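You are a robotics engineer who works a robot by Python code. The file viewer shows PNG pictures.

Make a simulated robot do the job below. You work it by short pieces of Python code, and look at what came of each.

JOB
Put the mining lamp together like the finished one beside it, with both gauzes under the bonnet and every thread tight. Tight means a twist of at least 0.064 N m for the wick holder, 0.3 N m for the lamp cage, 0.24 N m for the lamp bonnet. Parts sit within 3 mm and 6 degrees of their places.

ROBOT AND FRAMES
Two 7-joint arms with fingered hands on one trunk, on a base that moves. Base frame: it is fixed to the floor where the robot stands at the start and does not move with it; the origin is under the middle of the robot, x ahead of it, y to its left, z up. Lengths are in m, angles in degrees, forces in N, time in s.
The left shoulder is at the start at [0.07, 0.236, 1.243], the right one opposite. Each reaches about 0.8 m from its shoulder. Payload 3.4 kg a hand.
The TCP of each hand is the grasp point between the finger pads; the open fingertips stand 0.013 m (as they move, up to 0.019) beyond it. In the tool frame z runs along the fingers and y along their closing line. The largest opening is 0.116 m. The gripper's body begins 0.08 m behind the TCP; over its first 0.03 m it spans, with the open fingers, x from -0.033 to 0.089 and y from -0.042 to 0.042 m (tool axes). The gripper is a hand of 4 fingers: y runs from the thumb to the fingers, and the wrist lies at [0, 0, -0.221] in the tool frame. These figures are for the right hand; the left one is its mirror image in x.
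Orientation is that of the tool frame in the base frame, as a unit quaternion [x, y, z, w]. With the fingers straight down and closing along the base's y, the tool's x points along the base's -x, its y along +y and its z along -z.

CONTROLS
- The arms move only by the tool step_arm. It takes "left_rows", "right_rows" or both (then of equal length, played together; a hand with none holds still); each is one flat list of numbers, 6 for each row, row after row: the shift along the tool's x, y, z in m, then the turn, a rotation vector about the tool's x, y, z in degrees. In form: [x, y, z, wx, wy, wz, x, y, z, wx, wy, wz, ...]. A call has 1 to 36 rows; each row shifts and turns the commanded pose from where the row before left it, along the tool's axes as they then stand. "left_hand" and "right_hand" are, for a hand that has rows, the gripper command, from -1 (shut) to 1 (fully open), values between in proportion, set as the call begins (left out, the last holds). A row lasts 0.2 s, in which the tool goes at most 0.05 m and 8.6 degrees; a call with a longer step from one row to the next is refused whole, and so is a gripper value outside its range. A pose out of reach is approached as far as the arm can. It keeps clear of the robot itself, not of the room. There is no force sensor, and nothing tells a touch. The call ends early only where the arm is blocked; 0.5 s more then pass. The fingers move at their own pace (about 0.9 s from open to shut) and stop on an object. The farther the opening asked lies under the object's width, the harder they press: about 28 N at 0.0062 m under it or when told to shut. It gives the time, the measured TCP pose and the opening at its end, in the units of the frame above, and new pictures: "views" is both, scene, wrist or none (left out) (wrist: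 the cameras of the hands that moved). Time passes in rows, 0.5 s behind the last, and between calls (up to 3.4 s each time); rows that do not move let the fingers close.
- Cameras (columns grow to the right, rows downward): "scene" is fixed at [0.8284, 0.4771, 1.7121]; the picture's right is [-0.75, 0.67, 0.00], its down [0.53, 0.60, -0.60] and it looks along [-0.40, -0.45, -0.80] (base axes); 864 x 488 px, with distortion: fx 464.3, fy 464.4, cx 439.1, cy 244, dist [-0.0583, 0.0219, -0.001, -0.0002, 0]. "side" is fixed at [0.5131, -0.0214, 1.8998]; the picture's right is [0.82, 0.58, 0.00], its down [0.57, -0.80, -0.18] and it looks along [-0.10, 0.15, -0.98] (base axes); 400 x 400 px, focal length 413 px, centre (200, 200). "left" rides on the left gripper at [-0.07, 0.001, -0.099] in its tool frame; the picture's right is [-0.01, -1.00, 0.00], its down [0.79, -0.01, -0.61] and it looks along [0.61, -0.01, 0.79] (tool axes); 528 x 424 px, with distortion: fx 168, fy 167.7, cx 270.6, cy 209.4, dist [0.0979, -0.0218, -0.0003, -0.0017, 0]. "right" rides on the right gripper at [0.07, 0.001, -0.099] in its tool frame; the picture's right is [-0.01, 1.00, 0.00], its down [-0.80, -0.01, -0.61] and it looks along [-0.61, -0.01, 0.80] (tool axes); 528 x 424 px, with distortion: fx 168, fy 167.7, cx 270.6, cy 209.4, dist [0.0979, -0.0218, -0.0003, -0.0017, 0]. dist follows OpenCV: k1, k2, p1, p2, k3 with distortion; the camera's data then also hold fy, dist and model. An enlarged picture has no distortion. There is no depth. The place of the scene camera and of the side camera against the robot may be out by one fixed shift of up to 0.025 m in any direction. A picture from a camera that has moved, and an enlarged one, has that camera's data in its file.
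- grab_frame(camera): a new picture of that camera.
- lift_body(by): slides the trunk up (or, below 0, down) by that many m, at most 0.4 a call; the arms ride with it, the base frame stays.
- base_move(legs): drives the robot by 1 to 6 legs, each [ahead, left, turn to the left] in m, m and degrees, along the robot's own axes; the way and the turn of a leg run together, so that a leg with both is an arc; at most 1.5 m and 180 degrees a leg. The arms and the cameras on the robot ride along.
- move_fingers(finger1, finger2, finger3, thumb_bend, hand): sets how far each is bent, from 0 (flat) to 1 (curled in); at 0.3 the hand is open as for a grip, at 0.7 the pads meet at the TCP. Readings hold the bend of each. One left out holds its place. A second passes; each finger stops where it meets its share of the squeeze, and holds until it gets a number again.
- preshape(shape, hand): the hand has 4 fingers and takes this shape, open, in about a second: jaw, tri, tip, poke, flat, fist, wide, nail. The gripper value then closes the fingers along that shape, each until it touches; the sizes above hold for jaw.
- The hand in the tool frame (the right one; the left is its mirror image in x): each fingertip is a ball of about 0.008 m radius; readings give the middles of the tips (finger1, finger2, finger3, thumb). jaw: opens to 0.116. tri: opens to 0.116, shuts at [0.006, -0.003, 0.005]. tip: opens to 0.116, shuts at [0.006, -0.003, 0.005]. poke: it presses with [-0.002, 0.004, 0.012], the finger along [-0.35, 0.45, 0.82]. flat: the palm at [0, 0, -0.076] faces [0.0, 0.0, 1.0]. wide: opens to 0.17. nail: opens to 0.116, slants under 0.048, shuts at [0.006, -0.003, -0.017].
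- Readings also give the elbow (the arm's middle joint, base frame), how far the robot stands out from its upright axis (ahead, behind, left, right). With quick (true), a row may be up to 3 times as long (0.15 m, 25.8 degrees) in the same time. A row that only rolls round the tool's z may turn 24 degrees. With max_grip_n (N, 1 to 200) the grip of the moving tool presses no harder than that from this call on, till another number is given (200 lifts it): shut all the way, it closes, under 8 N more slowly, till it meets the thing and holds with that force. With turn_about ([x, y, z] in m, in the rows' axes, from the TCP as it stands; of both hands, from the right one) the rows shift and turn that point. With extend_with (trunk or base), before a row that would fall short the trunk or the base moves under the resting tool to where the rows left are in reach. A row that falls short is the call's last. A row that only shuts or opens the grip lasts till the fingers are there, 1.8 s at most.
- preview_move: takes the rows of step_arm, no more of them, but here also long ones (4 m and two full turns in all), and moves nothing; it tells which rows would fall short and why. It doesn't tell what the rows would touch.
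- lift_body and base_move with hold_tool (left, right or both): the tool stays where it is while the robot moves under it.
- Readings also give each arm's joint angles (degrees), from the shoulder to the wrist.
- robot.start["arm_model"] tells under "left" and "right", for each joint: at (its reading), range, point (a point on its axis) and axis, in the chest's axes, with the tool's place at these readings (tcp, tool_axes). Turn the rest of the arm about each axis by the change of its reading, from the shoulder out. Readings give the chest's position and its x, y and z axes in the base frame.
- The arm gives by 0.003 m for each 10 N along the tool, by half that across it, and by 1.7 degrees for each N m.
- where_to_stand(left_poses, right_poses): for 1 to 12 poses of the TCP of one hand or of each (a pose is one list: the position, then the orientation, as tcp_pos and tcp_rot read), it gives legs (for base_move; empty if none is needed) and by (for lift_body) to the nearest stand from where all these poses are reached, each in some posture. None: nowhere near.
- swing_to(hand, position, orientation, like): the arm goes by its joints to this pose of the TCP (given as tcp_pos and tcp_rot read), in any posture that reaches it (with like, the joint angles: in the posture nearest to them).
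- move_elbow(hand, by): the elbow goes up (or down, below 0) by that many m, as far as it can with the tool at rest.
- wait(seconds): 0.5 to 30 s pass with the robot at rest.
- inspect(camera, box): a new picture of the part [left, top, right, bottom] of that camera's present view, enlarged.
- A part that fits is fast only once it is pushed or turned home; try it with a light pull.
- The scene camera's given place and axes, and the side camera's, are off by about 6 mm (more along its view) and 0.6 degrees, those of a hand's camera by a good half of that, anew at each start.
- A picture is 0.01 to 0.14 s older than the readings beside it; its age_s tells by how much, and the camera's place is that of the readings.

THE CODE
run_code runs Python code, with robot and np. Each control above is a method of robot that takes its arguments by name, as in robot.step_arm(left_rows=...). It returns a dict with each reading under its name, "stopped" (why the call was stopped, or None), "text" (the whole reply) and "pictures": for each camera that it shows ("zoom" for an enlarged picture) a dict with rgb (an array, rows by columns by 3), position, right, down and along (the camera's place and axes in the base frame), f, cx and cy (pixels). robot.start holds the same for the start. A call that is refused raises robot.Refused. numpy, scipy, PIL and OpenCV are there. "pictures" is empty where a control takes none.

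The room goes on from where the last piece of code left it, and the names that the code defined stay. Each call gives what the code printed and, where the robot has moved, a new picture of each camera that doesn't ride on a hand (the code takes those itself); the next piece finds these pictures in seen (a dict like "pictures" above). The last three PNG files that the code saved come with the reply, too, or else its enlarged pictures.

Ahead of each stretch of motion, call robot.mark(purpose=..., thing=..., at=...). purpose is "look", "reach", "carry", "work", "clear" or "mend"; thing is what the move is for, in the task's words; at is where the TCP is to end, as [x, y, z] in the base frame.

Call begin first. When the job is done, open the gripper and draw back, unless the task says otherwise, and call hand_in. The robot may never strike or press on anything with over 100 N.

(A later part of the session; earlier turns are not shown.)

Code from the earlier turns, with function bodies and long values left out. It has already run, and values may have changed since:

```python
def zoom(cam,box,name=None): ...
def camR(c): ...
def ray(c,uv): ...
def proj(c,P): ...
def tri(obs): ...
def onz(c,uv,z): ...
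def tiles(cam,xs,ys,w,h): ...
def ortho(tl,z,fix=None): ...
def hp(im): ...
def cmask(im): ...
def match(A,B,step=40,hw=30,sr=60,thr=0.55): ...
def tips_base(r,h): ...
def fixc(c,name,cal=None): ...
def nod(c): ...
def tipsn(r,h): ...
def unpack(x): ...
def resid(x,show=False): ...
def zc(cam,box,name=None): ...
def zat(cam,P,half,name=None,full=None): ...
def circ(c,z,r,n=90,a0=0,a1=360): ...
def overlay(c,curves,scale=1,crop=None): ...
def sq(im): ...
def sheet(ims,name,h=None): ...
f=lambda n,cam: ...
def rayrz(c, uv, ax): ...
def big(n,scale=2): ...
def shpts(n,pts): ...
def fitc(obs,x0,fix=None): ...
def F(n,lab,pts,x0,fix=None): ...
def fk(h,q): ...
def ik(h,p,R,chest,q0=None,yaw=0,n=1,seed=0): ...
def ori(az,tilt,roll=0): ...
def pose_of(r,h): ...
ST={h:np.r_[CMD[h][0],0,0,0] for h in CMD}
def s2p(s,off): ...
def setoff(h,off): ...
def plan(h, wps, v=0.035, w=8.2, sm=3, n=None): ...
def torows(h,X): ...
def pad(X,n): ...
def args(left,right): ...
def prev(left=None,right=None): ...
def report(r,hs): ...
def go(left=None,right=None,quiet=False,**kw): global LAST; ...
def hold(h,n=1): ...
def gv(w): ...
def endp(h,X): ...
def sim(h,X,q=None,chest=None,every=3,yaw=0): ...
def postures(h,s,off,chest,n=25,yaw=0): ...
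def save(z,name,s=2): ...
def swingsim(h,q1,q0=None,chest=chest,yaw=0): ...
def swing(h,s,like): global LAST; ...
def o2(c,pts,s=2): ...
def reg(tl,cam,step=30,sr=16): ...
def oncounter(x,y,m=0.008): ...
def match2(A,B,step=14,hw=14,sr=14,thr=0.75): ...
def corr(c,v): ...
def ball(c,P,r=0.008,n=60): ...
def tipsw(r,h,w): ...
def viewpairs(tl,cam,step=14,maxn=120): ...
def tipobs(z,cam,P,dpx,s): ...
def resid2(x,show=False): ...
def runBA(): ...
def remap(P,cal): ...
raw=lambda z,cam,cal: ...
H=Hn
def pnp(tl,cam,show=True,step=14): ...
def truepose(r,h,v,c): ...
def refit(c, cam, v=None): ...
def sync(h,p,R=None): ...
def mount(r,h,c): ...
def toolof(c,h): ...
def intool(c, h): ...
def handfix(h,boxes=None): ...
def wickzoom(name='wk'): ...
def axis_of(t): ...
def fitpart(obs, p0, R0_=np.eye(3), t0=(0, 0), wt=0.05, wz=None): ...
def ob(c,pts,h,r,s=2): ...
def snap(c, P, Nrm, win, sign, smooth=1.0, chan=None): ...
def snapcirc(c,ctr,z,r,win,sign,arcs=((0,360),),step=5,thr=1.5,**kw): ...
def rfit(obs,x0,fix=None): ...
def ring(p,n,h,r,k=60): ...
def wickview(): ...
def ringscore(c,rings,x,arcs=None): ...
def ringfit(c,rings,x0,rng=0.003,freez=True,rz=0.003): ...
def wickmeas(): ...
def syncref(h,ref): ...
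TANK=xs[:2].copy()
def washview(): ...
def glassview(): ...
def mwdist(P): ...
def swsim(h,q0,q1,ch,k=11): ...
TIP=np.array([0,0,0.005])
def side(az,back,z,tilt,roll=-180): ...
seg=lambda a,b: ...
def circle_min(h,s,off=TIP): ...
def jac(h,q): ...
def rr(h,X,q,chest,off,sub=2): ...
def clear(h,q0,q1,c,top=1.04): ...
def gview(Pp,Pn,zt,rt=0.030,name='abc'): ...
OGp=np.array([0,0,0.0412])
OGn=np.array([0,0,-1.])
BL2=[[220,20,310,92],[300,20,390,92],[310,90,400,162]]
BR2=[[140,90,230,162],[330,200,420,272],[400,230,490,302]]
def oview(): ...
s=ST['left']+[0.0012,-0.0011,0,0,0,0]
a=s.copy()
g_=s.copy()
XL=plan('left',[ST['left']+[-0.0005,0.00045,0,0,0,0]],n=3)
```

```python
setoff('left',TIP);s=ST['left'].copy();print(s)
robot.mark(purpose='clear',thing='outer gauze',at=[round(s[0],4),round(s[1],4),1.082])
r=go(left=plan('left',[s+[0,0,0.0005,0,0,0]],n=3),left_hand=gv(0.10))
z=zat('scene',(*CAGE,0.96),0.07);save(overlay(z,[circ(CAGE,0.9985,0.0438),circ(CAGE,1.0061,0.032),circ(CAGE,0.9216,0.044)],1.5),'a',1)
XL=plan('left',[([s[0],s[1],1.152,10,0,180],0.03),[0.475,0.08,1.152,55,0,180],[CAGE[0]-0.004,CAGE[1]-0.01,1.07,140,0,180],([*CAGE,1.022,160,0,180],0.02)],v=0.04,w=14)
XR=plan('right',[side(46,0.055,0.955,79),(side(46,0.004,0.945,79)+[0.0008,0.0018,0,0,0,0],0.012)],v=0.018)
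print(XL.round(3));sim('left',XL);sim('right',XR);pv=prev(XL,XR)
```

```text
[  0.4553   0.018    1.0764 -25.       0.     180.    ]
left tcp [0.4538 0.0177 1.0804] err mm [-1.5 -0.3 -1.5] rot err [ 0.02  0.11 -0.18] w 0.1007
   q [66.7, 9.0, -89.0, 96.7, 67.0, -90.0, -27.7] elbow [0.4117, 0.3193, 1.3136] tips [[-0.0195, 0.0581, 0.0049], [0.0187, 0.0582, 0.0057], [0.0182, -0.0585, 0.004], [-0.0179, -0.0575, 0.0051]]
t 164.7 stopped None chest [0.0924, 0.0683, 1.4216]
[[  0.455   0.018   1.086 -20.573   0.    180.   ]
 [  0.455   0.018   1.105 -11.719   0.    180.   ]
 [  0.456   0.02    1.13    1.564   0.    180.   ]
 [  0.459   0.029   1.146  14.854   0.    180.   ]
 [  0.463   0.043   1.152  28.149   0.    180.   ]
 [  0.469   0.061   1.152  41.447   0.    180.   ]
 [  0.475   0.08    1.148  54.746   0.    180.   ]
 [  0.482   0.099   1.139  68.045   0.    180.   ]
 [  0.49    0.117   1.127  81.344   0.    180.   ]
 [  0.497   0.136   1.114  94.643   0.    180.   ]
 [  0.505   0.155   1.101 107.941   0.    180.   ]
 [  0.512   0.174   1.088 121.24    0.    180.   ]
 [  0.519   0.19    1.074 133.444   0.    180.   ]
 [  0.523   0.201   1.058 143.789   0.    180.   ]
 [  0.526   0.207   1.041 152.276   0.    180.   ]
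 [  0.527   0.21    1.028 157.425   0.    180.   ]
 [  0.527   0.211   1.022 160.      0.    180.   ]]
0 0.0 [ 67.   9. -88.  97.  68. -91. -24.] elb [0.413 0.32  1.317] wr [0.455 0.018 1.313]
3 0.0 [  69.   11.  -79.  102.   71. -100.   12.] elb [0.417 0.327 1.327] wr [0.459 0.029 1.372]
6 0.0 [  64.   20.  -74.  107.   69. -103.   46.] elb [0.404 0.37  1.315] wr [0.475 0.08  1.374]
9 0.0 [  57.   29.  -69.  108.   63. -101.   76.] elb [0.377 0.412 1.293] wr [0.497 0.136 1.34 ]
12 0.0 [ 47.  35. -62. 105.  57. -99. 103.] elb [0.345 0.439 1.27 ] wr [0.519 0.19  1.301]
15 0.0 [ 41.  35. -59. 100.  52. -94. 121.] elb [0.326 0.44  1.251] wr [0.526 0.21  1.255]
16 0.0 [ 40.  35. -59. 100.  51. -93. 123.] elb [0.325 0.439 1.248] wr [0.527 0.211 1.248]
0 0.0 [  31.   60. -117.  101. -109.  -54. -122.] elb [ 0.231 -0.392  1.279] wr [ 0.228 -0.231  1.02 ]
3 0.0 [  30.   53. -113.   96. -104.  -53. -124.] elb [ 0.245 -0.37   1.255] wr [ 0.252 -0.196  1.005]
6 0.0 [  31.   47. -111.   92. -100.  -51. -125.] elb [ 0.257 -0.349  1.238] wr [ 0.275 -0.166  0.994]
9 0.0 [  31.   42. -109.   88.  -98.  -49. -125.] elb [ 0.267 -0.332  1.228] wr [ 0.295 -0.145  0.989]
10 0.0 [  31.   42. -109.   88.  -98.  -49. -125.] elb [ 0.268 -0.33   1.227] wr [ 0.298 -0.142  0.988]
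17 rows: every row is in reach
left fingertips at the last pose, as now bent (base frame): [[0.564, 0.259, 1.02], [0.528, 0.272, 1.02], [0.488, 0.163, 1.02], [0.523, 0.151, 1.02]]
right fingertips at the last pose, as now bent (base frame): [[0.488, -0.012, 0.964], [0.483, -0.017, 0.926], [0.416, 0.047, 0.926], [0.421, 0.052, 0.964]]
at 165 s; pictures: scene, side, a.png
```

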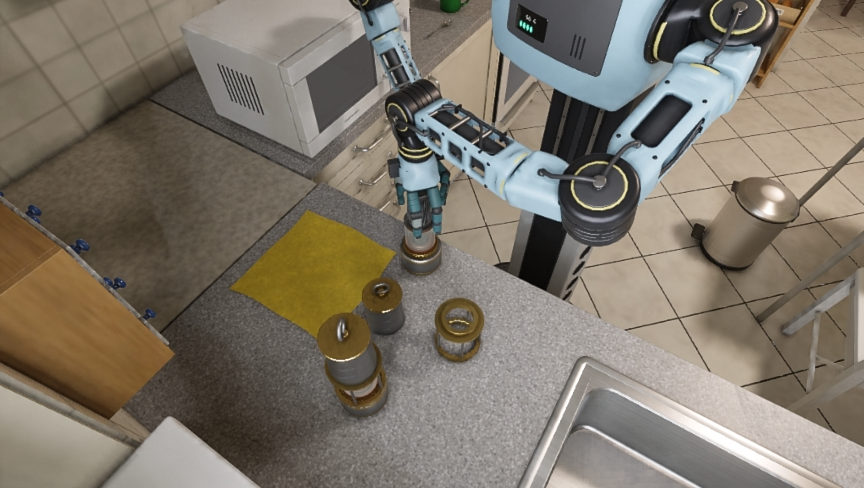

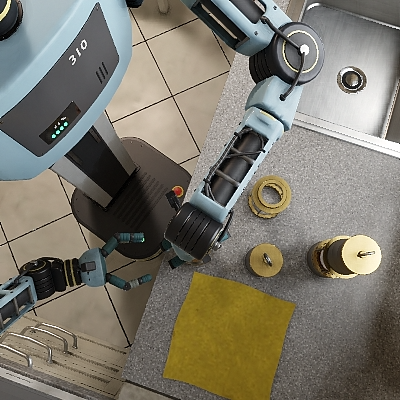

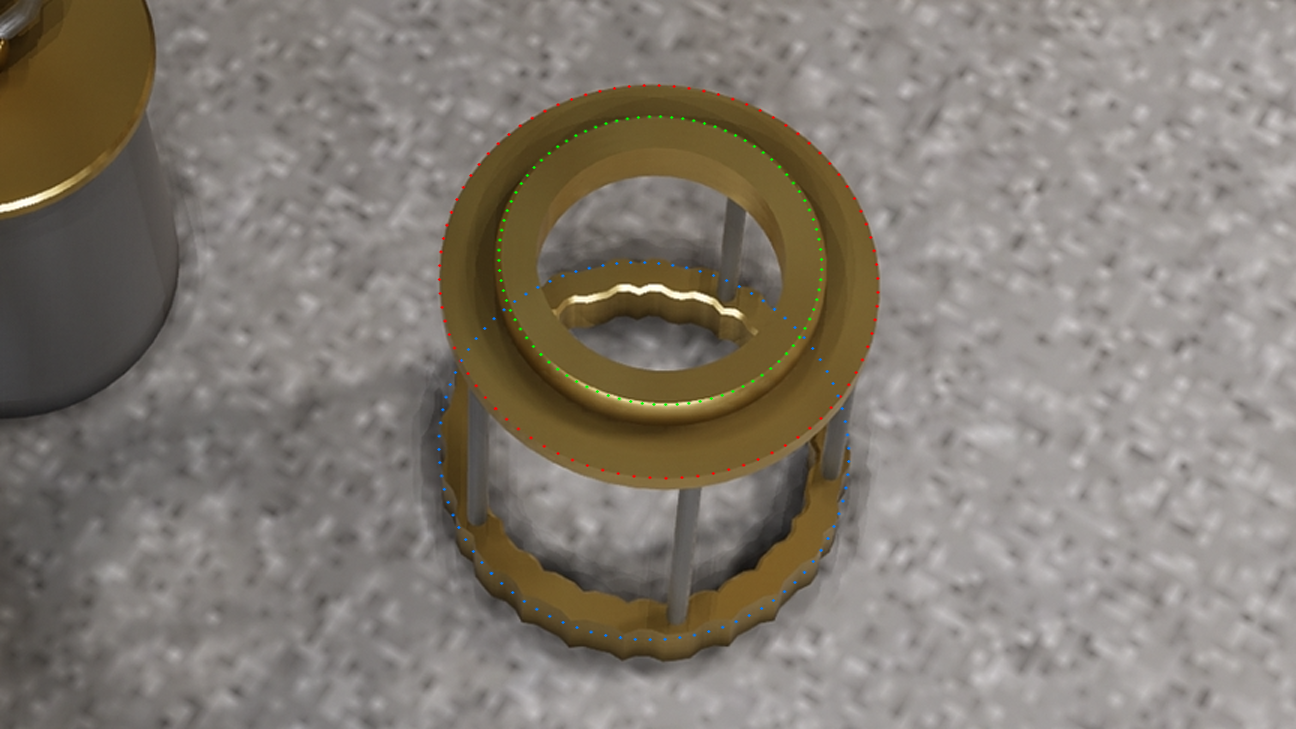

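```python
XL=plan('left',[([s[0],s[1],1.154,10,0,180],0.03),[0.481,0.098,1.154,62,0,180],[CAGE[0]-0.004,CAGE[1]-0.01,1.07,140,0,180],([*CAGE,1.022,160,0,180],0.02)],v=0.04,w=14)
robot.mark(purpose='reach',thing='lamp cage',at=endp('left',XL))
r=go(left=XL,right=XR,right_hand=gv(0.108),quick=True)
cr=fixc(robot.grab_frame(camera='right')['pictures']['right'],'right')
vR,ptR,RtR=handfix('right',[[120,60,210,132],[330,60,420,132],[100,110,190,182]])
cr=corr(cr,vR)
save(overlay(cr,[circ(TANK,0.9725,0.0356),circ(TANK,0.958,0.0435)],2),'a',1)
vL,pt,Rt=handfix('left',[[130,20,220,92],[220,20,310,92],[310,20,400,92]])
c=corr(fixc(zoom('left',[170,80,370,240]),'left'),vL)
save(overlay(c,[circ(CAGE,0.9985,0.0438),circ(CAGE,1.0061,0.032),circ(CAGE,0.9216,0.044)],2),'b',1)
z=zat('scene',(*TANK,1.02),0.12);save(overlay(z,[circ(TANK,1.0452,0.030),circ(TANK,1.1243,0.0195)],1.5),'c',1)
```

```text
left tcp [0.5251 0.2118 1.0257] err mm [-2.   0.9 -1.3] rot err [ 0.02  0.11 -0.28] w 0.1008
   q [46.8, 37.6, -68.5, 100.5, 56.3, -88.7, 126.3] elbow [0.3374, 0.4524, 1.2725] tips [[-0.0195, 0.0581, 0.0049], [0.0187, 0.0582, 0.0057], [0.0182, -0.0585, 0.004], [-0.0179, -0.0575, 0.0051]]
right tcp [0.4483 0.0133 0.9459] err mm [-0.4 -0.6 -0.1] rot err [-0.19  0.47  0.08] w 0.1087
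   q [30.9, 42.5, -108.5, 88.5, -98.9, -47.9, -124.6] elbow [0.2643, -0.3294, 1.23] tips [[0.0189, 0.0616, 0.0051], [-0.0187, 0.0624, 0.0045], [-0.0192, -0.0618, 0.0047], [0.0188, -0.0621, 0.005]]
t 169.3 stopped None chest [0.0924, 0.0709, 1.4215]
pnp 1256 dp mm [ 1.94  0.43 -1.36] dr deg [-0.09  0.04 -0.05] med res 0.05
right true ref [0.4512 0.0158 0.9445] cmd [   0.4521    0.0175    0.945    46.       79.     -180.    ] rot [-0.17  0.3  -0.02]
pnp 205 dp mm [-0.45  0.32  0.1 ] dr deg [-0.01  0.04 -0.01] med res 0.05
left true ref [0.5254 0.211  1.021 ] cmd [  0.5271   0.2109   1.022  160.       0.     180.    ] rot [-0.19  0.24 -0.53]
at 169 s; pictures: scene, side, a.png, b.png, c.png
```

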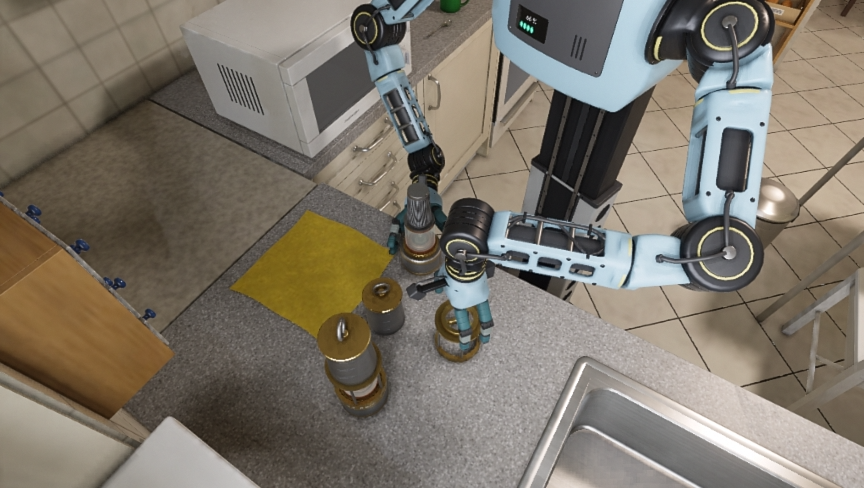

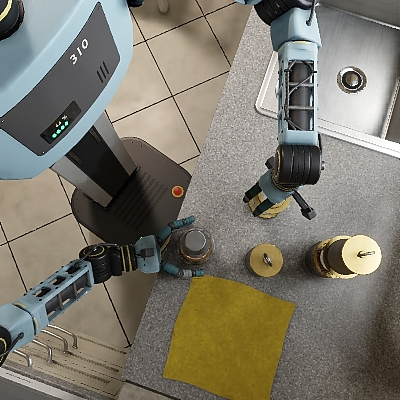

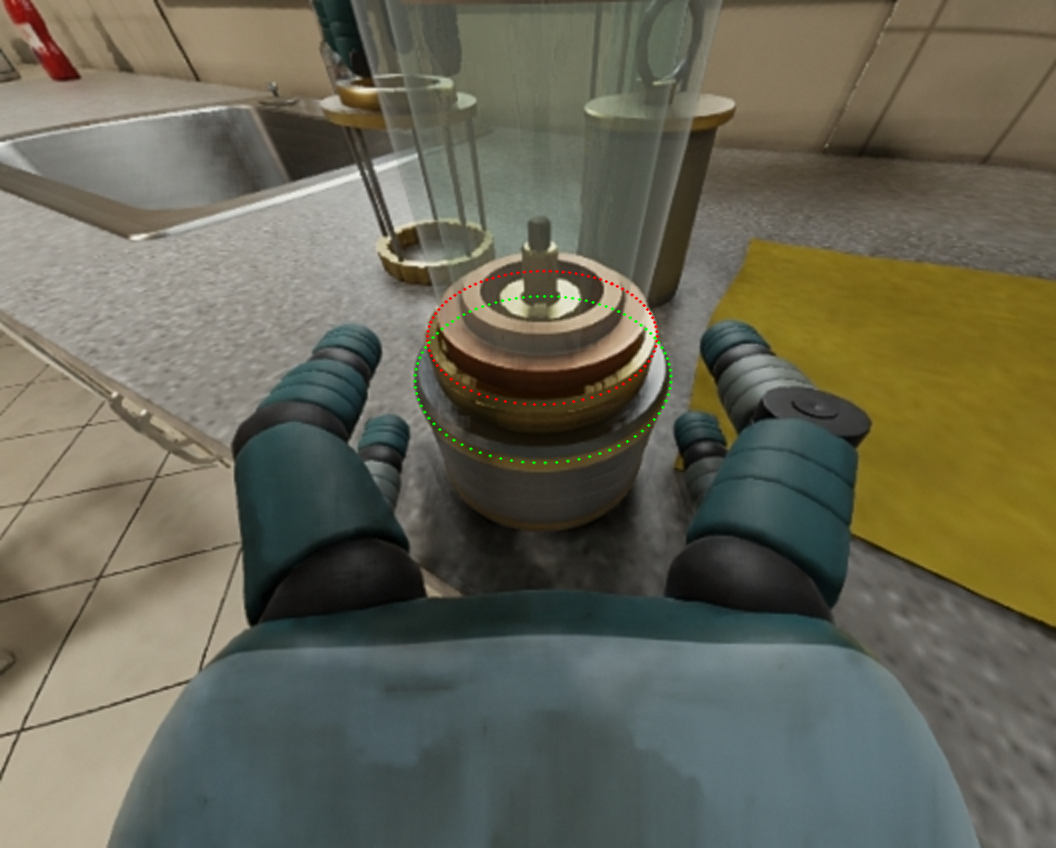

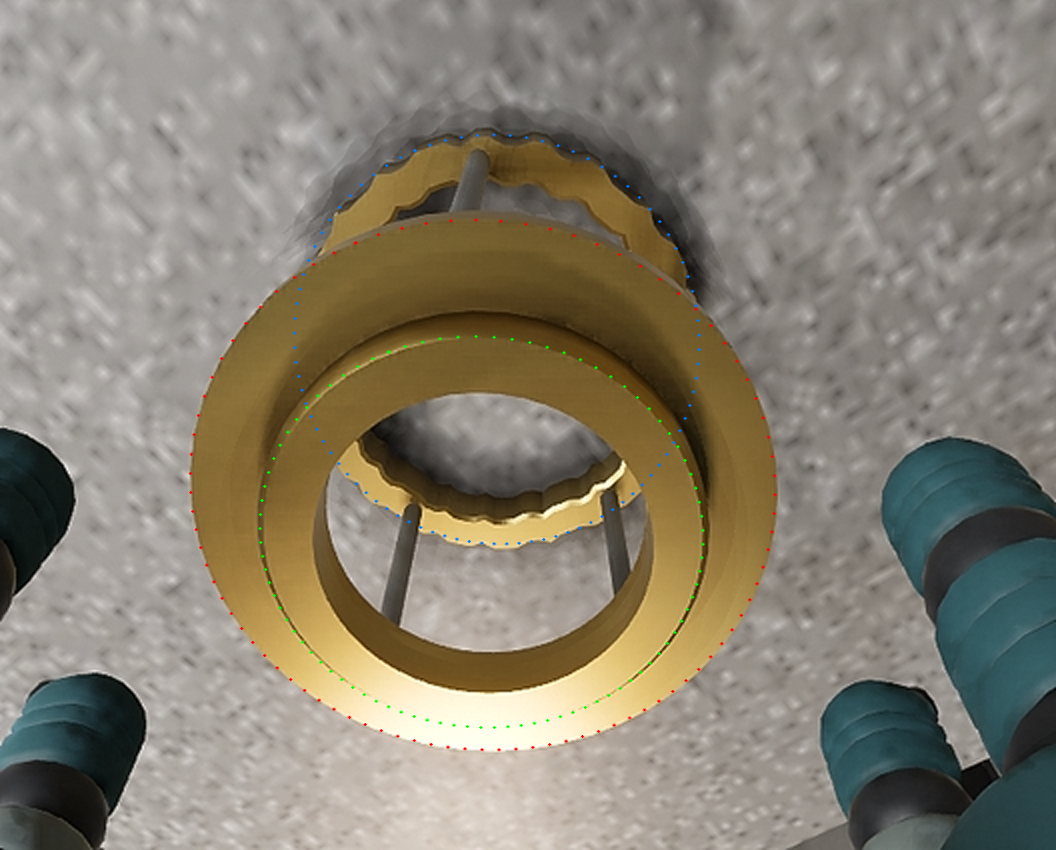

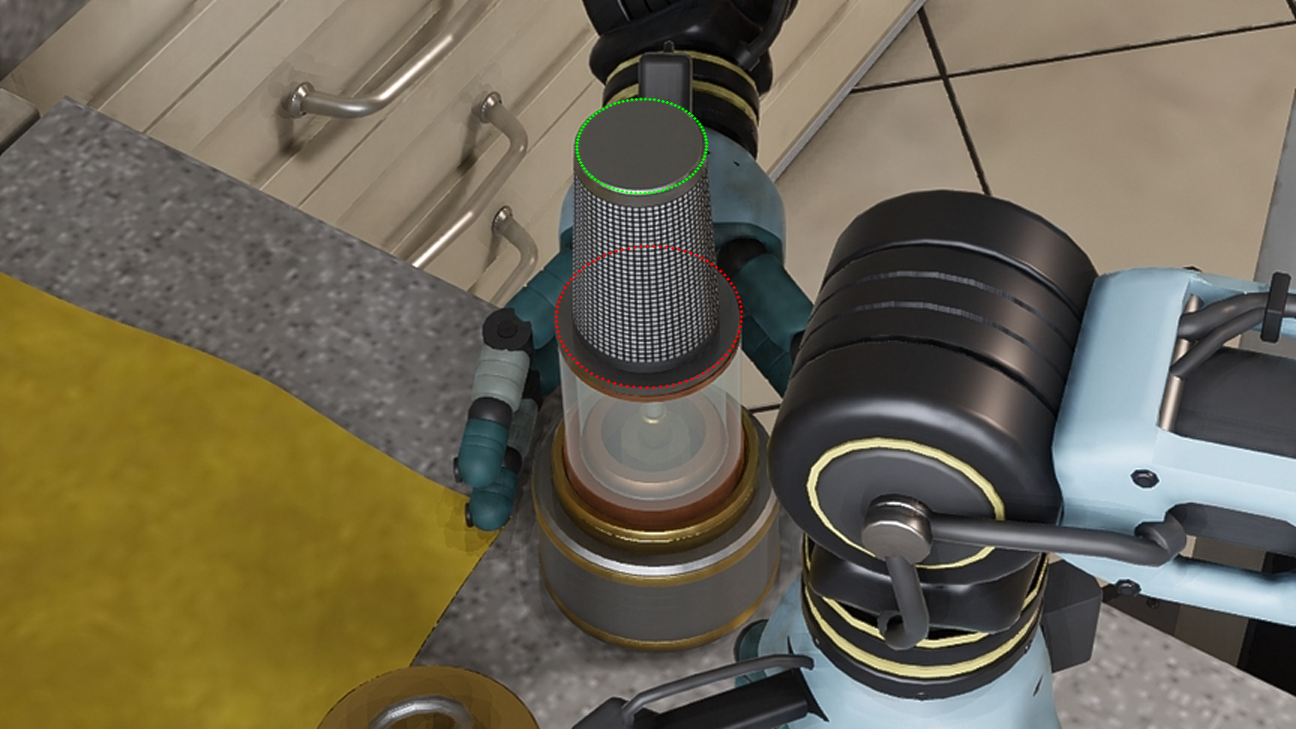

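```python
XL=plan('left',[([0.5287,0.2109,0.9975,160,0,180],0.01)])
g=ST['right']+[0.0024,0.0023,-0.0050,0,0,0]
XR=plan('right',[(g,0.003)])
robot.mark(purpose='reach',thing='lamp cage',at=endp('left',XL))
r=go(left=XL,right=XR,left_hand=gv(0.094),right_hand=gv(0.096))
vR,ptR,RtR=handfix('right',[[120,60,210,132],[330,60,420,132],[100,110,190,182]])
cr=corr(fixc(zoom('right',[170,120,370,280]),'right'),vR)
save(overlay(cr,[circ(TANK,0.9725,0.0356),circ(TANK,0.958,0.0435)],2),'a',1)
vL,pt,Rt=handfix('left',[[130,20,220,92],[220,20,310,92],[310,20,400,92]])
c=corr(fixc(zoom('left',[160,90,380,266]),'left'),vL)
save(overlay(c,[circ(CAGE,0.9985,0.0438),circ(CAGE,1.0061,0.032),circ(CAGE,0.9216,0.044)],2),'b',1)
for t in np.array(r['right_fingertips']):
    P=ptR+RtR@t;print(P.round(4),round(np.linalg.norm(P[:2]-TANK),4))
print(r['right_bend'])
```

```text
left tcp [0.5271 0.2119 1.0014] err mm [-1.6  1.  -1.1] rot err [ 0.02  0.11 -0.28] w 0.0969
   q [45.1, 36.4, -69.5, 97.1, 54.4, -85.8, 125.1] elbow [0.3342, 0.4459, 1.2624] tips [[-0.019, 0.0542, 0.0058], [0.0187, 0.0549, 0.0055], [0.0184, -0.0549, 0.0049], [-0.0184, -0.0548, 0.0054]]
right tcp [0.4514 0.0139 0.9415] err mm [ 0.3 -2.3  0.5] rot err [-0.19  0.47  0.08] w 0.0965
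   q [30.8, 41.4, -108.4, 86.7, -99.2, -48.0, -123.7] elbow [0.2679, -0.3248, 1.2281] tips [[0.0192, 0.0563, 0.0041], [-0.0191, 0.0561, 0.0051], [-0.019, -0.0563, 0.005], [0.0198, -0.056, 0.0048]]
t 170.6 stopped None chest [0.0925, 0.0709, 1.4215]
pnp 1417 dp mm [ 0.26  0.19 -1.27] dr deg [ 0.06  0.03 -0.13] med res 0.05
right true ref [0.4537 0.0176 0.9395] cmd [   0.4545    0.0198    0.94     46.       79.     -180.    ] rot [-0.17  0.29 -0.03]
pnp 146 dp mm [-0.07  0.19 -0.9 ] dr deg [-0.03  0.02 -0.01] med res 0.06
left true ref [0.5264 0.2109 0.9971] cmd [  0.5287   0.2109   0.9975 160.       0.     180.    ] rot [-0.19  0.18 -0.52]
[ 0.4962 -0.0194  0.9584] 0.0567
[ 0.4914 -0.024   0.9206] 0.0566
[0.4106 0.0541 0.9209] 0.0562
[0.416  0.0592 0.959 ] 0.0557
[0.37, 0.37, 0.37, 0.37]
at 171 s; pictures: scene, side, a.png, b.png
```

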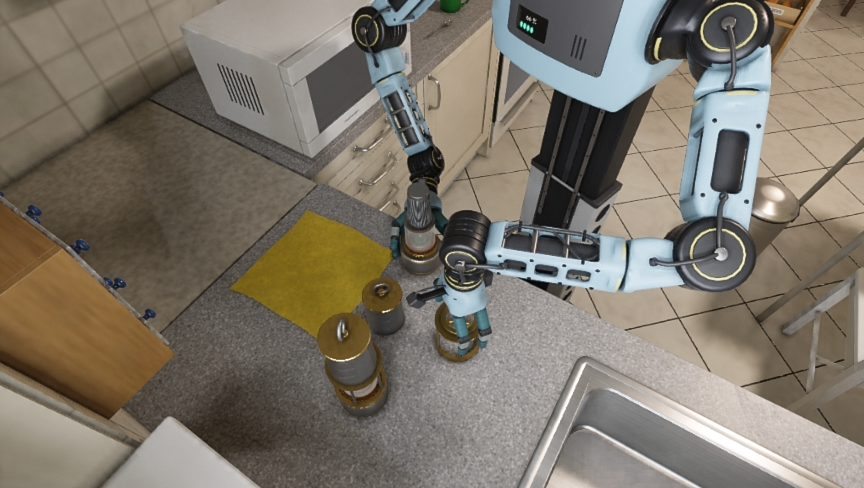

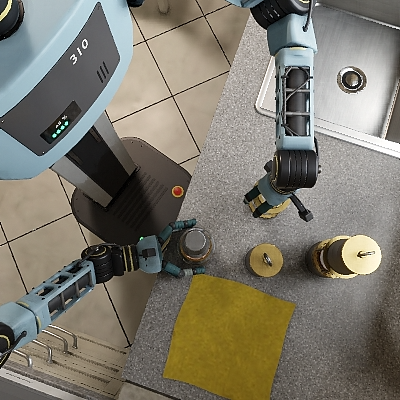

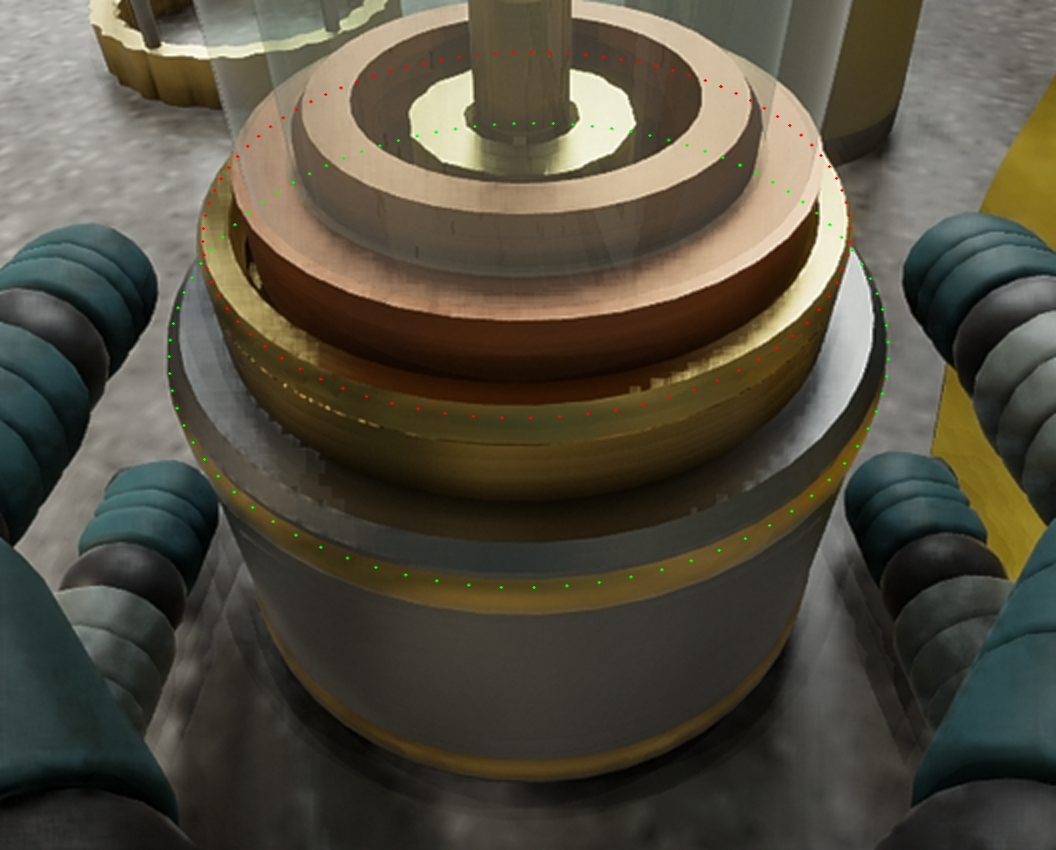

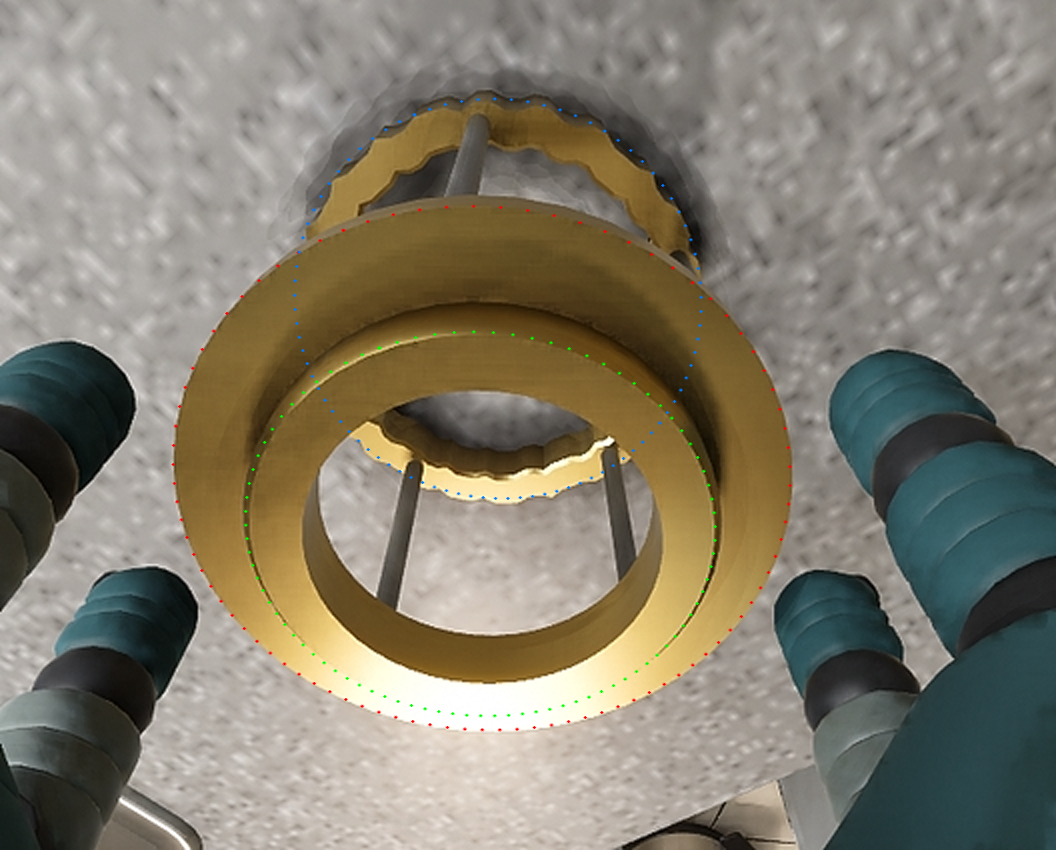

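```python
robot.mark(purpose='reach',thing='tank',at=endp('right',hold('right')))
r=go(right=hold('right',1),max_grip_n=200,quiet=True)
r=robot.move_fingers(hand='right',finger2=0.7,finger3=0.7);LAST=r;report(r,['right']);print(r['right_bend'])
robot.mark(purpose='reach',thing='lamp cage',at=endp('left',hold('left')))
r=go(left=hold('left',3),left_hand=-1,max_grip_n=16)
BR3=[[120,60,210,132],[330,60,420,132],[100,110,190,182]]
vR,ptR,RtR=handfix('right',BR3)
cr=corr(fixc(zoom('right',[170,120,370,280]),'right'),vR)
save(overlay(cr,[circ(TANK,0.9725,0.0356),circ(TANK,0.958,0.0435),circ(TANK,0.9854,0.0178)],2),'a',1)
vL,pt,Rt=handfix('left',[[130,20,220,92],[220,20,310,92],[310,20,400,92]])
c=corr(fixc(zoom('left',[160,90,380,266]),'left'),vL)
save(overlay(c,[circ(CAGE,0.9985,0.0438),circ(CAGE,1.0061,0.032),circ(CAGE,0.9216,0.044)],2),'b',1)
print(LAST['right_bend'],LAST['right_fingertips'])
```

```text
right tcp [0.4511 0.014  0.9416] err mm [ 0.  -2.2  0.6] rot err [-0.11  0.5   0.15] w 0.0971
   q [30.8, 41.4, -108.4, 86.8, -99.2, -48.0, -123.8] elbow [0.2668, -0.3274, 1.2278] tips [[0.0192, 0.0563, 0.0041], [-0.0193, 0.0476, 0.0062], [-0.019, -0.0483, 0.0068], [0.0198, -0.056, 0.0048]]
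t 171.7 stopped None chest [0.0924, 0.0708, 1.4215]
[0.37, 0.42, 0.42, 0.37]
left tcp [0.5271 0.2118 1.0011] err mm [-1.6  0.9 -1.4] rot err [ 0.13  0.09 -0.28] w 0.0729
   q [45.1, 36.3, -69.5, 97.1, 54.3, -85.8, 125.1] elbow [0.3351, 0.4459, 1.2608] tips [[-0.0189, 0.045, 0.0051], [0.0193, 0.0435, 0.0046], [0.0188, -0.045, 0.0048], [-0.0196, -0.0445, 0.0046]]
t 173.6 stopped None chest [0.0926, 0.0707, 1.4215]
pnp 1412 dp mm [ 0.25  0.21 -1.28] dr deg [ 0.05  0.03 -0.13] med res 0.05
right true ref [0.4535 0.0178 0.9395] cmd [   0.4545    0.0198    0.94     46.       79.     -180.    ] rot [-0.19  0.3   0.  ]
pnp 148 dp mm [-0.06  0.22 -0.85] dr deg [-0.05  0.02 -0.02] med res 0.06
left true ref [0.5264 0.2108 0.9968] cmd [  0.5287   0.2109   0.9975 160.       0.     180.    ] rot [-0.13  0.19 -0.56]
[0.37, 0.42, 0.42, 0.37] [[0.0192, 0.0563, 0.0041], [-0.0193, 0.0476, 0.0062], [-0.019, -0.0483, 0.0068], [0.0198, -0.056, 0.0048]]
at 174 s; pictures: scene, side, a.png, b.png
```

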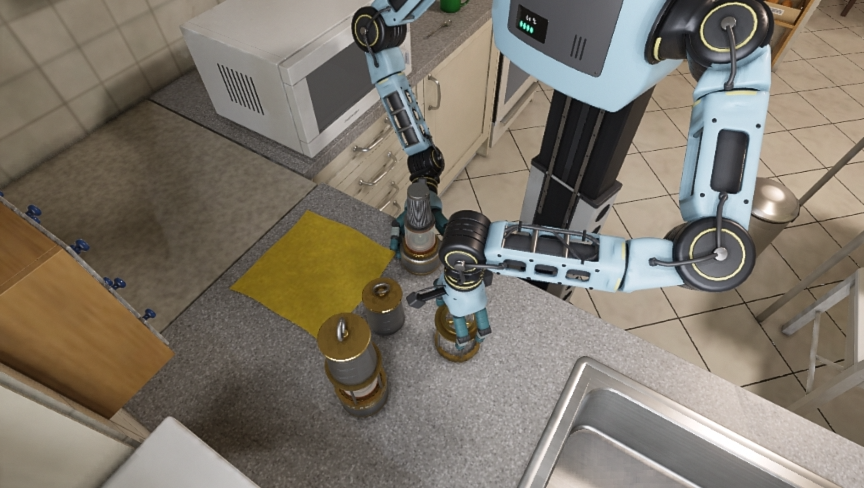

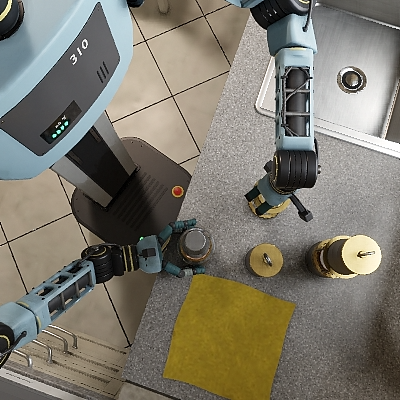

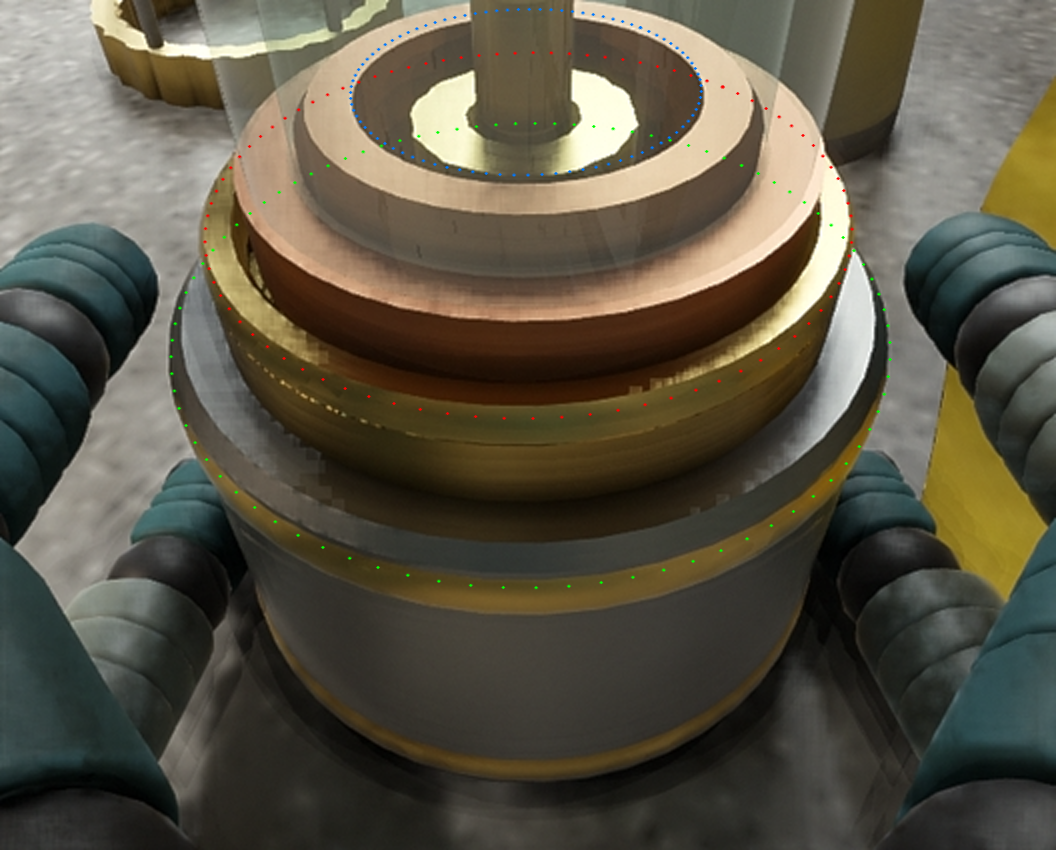

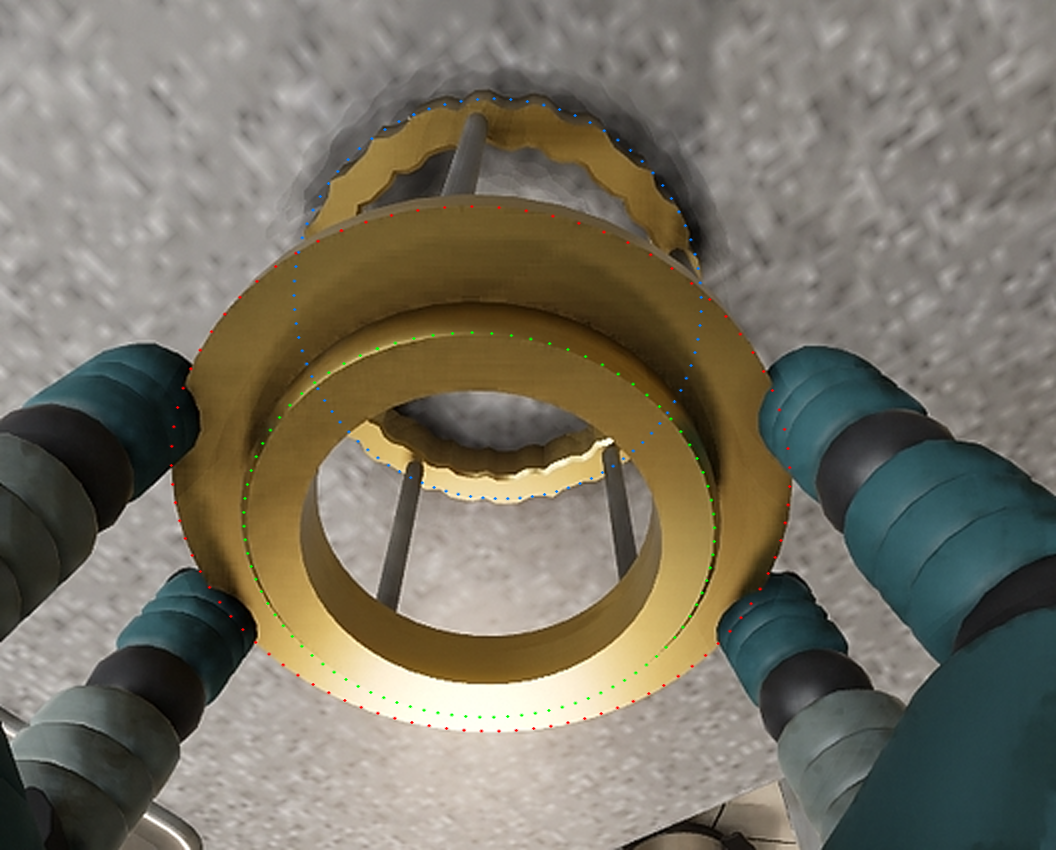

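```python
CGp=Rt.T@(np.r_[CAGE,H]-pt);CGn=Rt.T@np.array([0,0,1.]);print(CGp,CGn)
setoff('left',CGp);s=ST['left'].copy();print(s)
XL=plan('left',[([s[0],s[1],0.945,160,0,180],0.016),[0.515,0.195,1.06,160,0,180],[0.49,0.135,1.14,160,0,180],([TANK[0]+0.006,TANK[1]+0.018,1.142,160,0,180],0.024),([TANK[0]+0.001,TANK[1],1.139,160,0,180],0.01),([TANK[0]+0.001,TANK[1],1.131,160,0,180],0.006)],v=0.032)
print(np.c_[XL[:,:3],np.linalg.norm(XL[:,:2]-TANK,axis=1)].round(3));sim('left',XL);pv=prev(XL,None)
```

```text
[-0.0008  0.0006  0.0921] [ 0.0023 -0.0032 -1.    ]
[  0.5297   0.2112   0.9104 160.       0.     180.    ]
[[0.53  0.211 0.916 0.207]
 [0.53  0.211 0.926 0.207]
 [0.529 0.21  0.945 0.206]
 [0.526 0.208 0.97  0.202]
 [0.523 0.204 0.999 0.197]
 [0.519 0.199 1.03  0.192]
 [0.514 0.19  1.058 0.182]
 [0.507 0.176 1.085 0.167]
 [0.5   0.158 1.109 0.147]
 [0.492 0.139 1.127 0.127]
 [0.485 0.119 1.138 0.105]
 [0.478 0.097 1.141 0.082]
 [0.472 0.074 1.141 0.058]
 [0.465 0.053 1.141 0.036]
 [0.46  0.037 1.141 0.019]
 [0.457 0.026 1.139 0.008]
 [0.456 0.02  1.136 0.002]
 [0.455 0.019 1.133 0.001]
 [0.455 0.019 1.131 0.001]]
0 0.0 [ 46.  36. -69.  97.  55. -86. 125.] elb [0.337 0.445 1.264] wr [0.529 0.211 1.229]
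3 0.0 [ 49.  38. -66. 103.  59. -94. 128.] elb [0.344 0.452 1.279] wr [0.525 0.207 1.283]
6 0.0 [  56.   36.  -61.  111.   67. -105.  135.] elb [0.364 0.446 1.302] wr [0.513 0.19  1.372]
9 0.0 [  63.   26.  -59.  112.   73. -115.  146.] elb [0.397 0.402 1.32 ] wr [0.491 0.139 1.441]
12 0.0 [  69.   15.  -64.  107.   75. -114.  155.] elb [0.418 0.35  1.338] wr [0.47  0.074 1.455]
15 0.0 [  71.    6.  -68.  102.   75. -112.  159.] elb [0.424 0.308 1.344] wr [0.456 0.025 1.453]
18 0.0 [  71.    5.  -69.  101.   74. -111.  159.] elb [0.423 0.303 1.341] wr [0.454 0.018 1.445]
19 rows: every row is in reach
left fingertips at the last pose, as now bent (base frame): [[0.486, 0.055, 1.217], [0.45, 0.067, 1.217], [0.419, -0.017, 1.217], [0.455, -0.03, 1.218]]
at 174 s; pictures: scene, side
```

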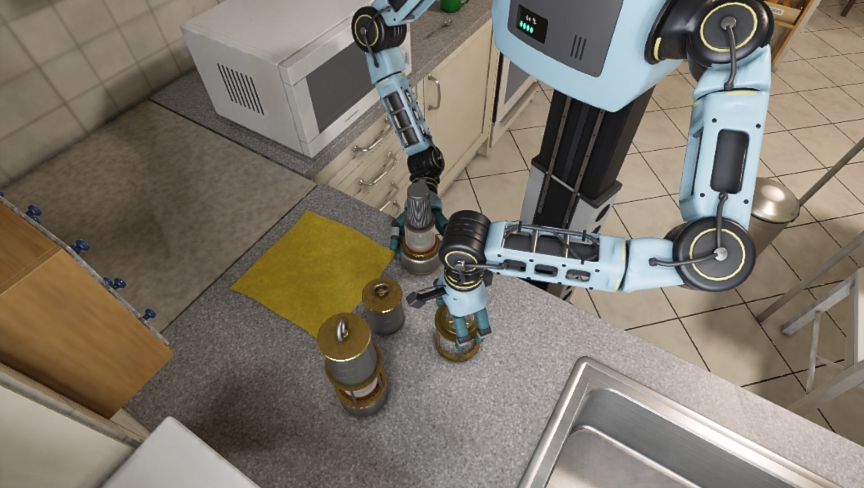

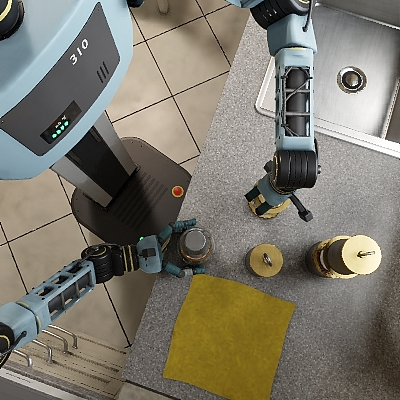

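```python
robot.mark(purpose='carry',thing='lamp cage',at=endp('left',XL))
r=go(left=XL)
BL3=[[130,20,220,92],[220,20,310,92],[310,20,400,92]]
def cageG(b,n): return [ring(b,n,0.0889,0.0438),ring(b,n,0.0965,0.0248),ring(b,n,0.012,0.044),ring(b,n,0.012,0.0365)]
vL,pt,Rt=handfix('left',BL3)
c=corr(fixc(zoom('left',[160,90,380,266]),'left'),vL);b=pt+Rt@CGp;n=Rt@CGn
save(overlay(c,cageG(b,n)+[circ(TANK,1.1243,0.0195)],2),'a',1)
z=zat('scene',(*TANK,1.16),0.085);save(overlay(z,cageG(b,n)+[circ(TANK,1.1243,0.0195)],1.5),'b',1)
```

```text
left tcp [0.4534 0.0192 1.2221] err mm [-0.6  1.  -1. ] rot err [ 0.02  0.11 -0.28] w 0.0727
   q [82.7, 8.7, -80.1, 101.9, 84.6, -99.9, 161.8] elbow [0.4336, 0.3213, 1.3938] tips [[-0.0189, 0.045, 0.0051], [0.0193, 0.0435, 0.0046], [0.0188, -0.045, 0.0048], [-0.0196, -0.0445, 0.0046]]
t 178.9 stopped None chest [0.0929, 0.0705, 1.4234]
pnp 544 dp mm [ 0.39  1.44 -0.3 ] dr deg [ 0.04 -0.02 -0.02] med res 0.04
left true ref [0.4534 0.0176 1.1298] cmd [  0.455    0.0185   1.131  160.       0.     180.    ] rot [-0.1   0.19 -0.55]
at 179 s; pictures: scene, side, a.png, b.png
```

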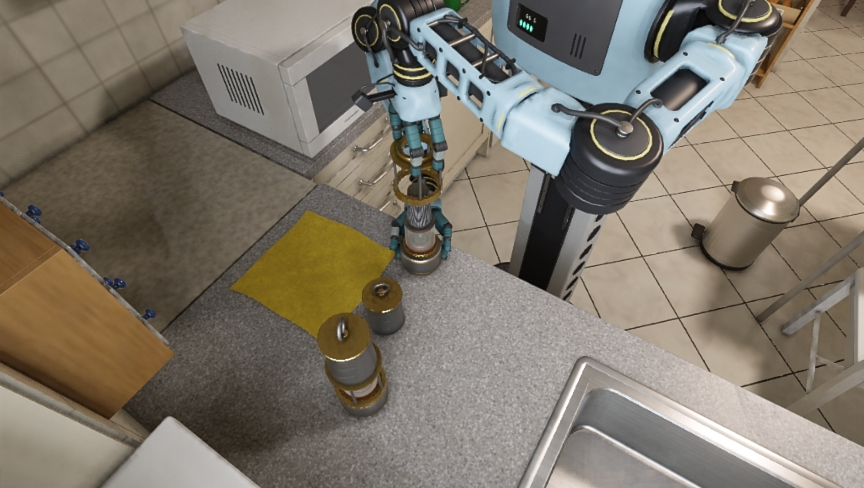

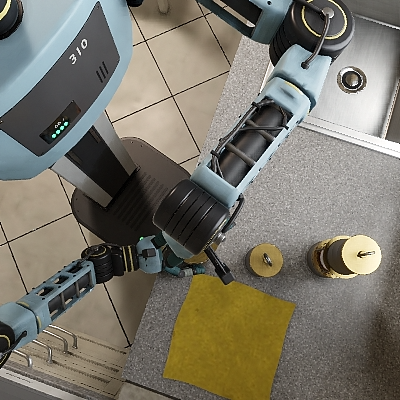

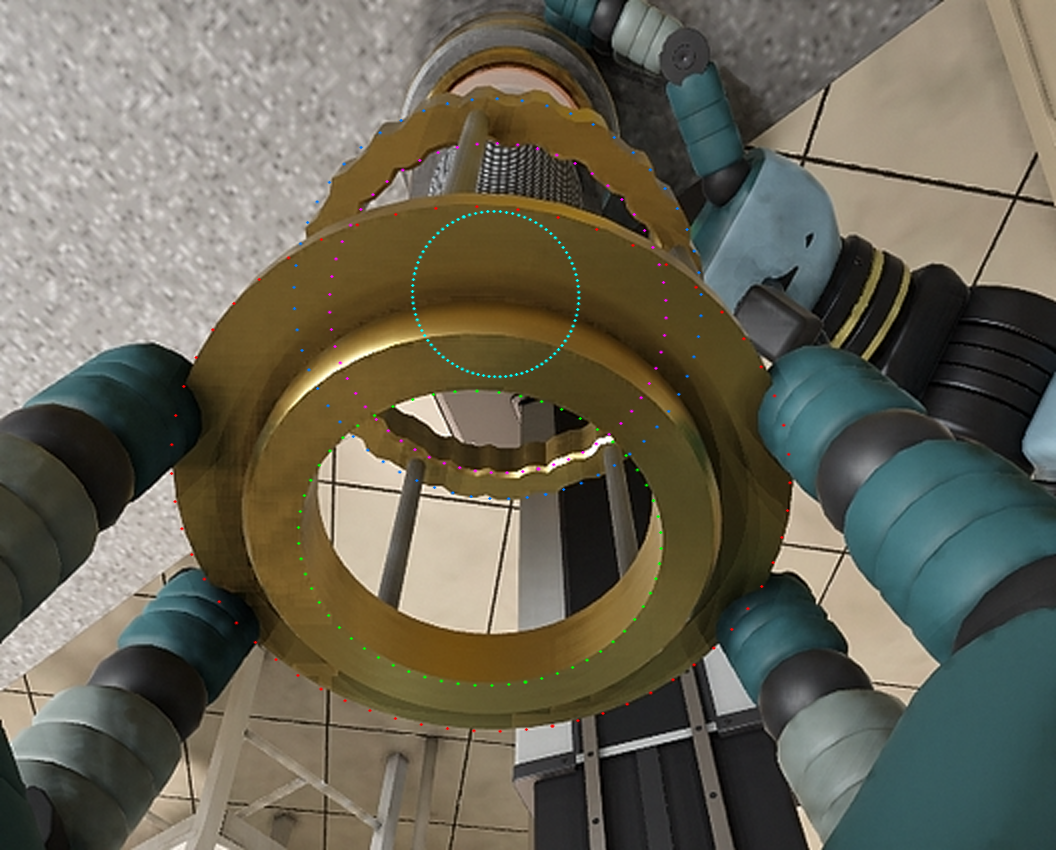

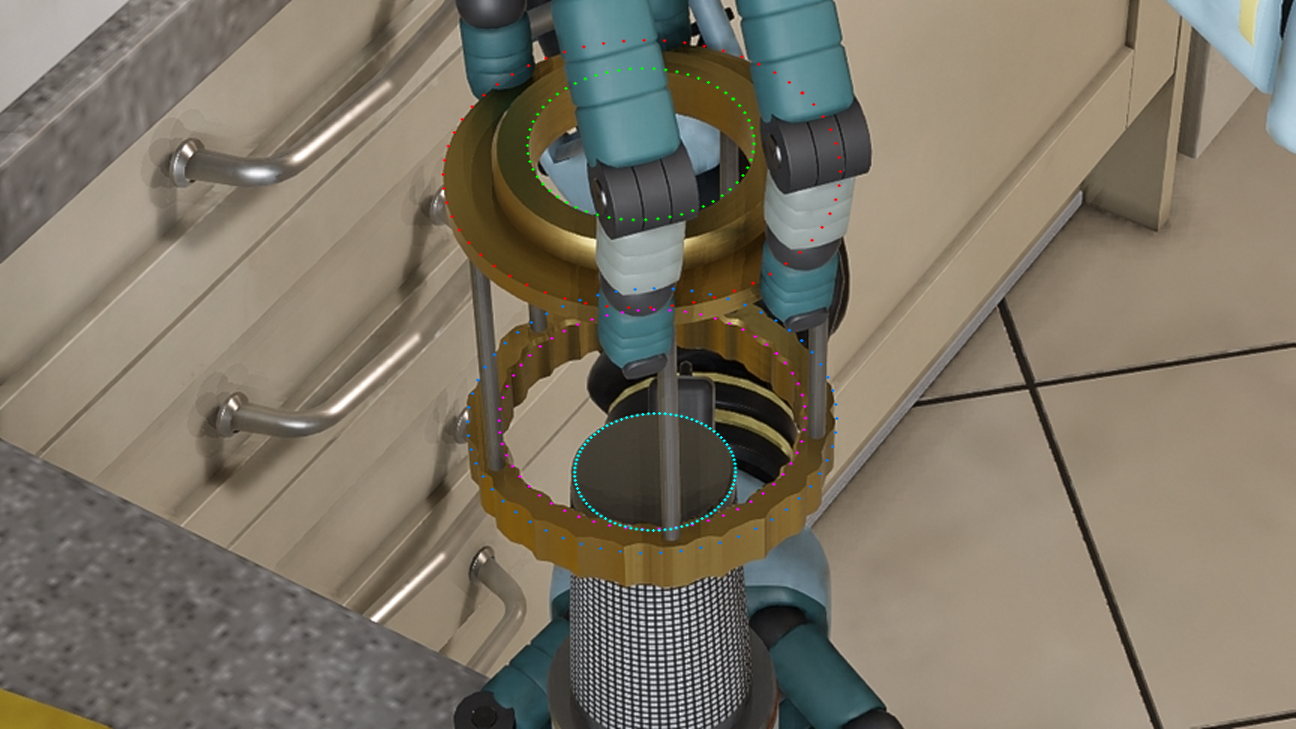

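```python
XL=plan('left',[([0.4558,0.0183,1.10,160,0,180],0.012),([0.4560,0.0180,1.055,160,0,180],0.016),([0.4561,0.0179,1.02,160,0,180],0.012),([0.4561,0.0179,0.994,160,0,180],0.008)])
robot.mark(purpose='carry',thing='lamp cage',at=endp('left',XL))
r=go(left=XL)
BL3=[[130,20,220,92],[150,80,240,152],[220,10,310,82]]
def cview(zoomR=[150,60,390,252]):
    global vL,vR,pt,Rt,b,n,c,cr,z
    vL,pt,Rt=handfix('left',BL3);vR,ptR,RtR=handfix('right',BR3)
    c=corr(fixc(zoom('left',[160,90,380,266]),'left'),vL);b=pt+Rt@CGp;n=Rt@CGn
    save(overlay(c,cageG(b,n)+[circ(TANK,1.1243,0.0195)],2),'a',1)
    z=zat('scene',(*TANK,1.01),0.075);save(overlay(z,cageG(b,n)+[circ(TANK,0.9725,0.0356)],1.5),'b',1)
    cr=corr(fixc(zoom('right',zoomR),'right'),vR);save(overlay(cr,[circ(TANK,0.9725,0.0356),ring(b,n,0,0.044),ring(b,n,0.012,0.044),ring(b,n,0.012,0.0365)],2),'c',1)
cview()
```

```text
left tcp [0.4528 0.0174 1.0843] err mm [-2.3 -0.2 -1.8] rot err [ 0.02  0.11 -0.28] w 0.0728
   q [71.5, 9.1, -92.9, 97.4, 71.1, -86.7, 158.9] elbow [0.4218, 0.3252, 1.333] tips [[-0.0189, 0.045, 0.0051], [0.0193, 0.0435, 0.0046], [0.0187, -0.0444, 0.0052], [-0.0183, -0.0445, 0.0037]]
t 182.4 stopped None chest [0.0929, 0.0682, 1.4221]
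pnp 311 dp mm [ 0.24  0.73 -0.32] dr deg [-0.03  0.02  0.08] med res 0.05
left true ref [0.4536 0.0176 0.9931] cmd [  0.4561   0.0179   0.994  160.       0.     180.    ] rot [-0.18  0.16 -0.53]
pnp 764 dp mm [ 0.29  0.15 -1.3 ] dr deg [ 0.06  0.03 -0.12] med res 0.05
right true ref [0.4537 0.0174 0.9395] cmd [   0.4545    0.0198    0.94     46.       79.     -180.    ] rot [-0.13  0.29  0.03]
at 182 s; pictures: scene, side, a.png, b.png, c.png
```

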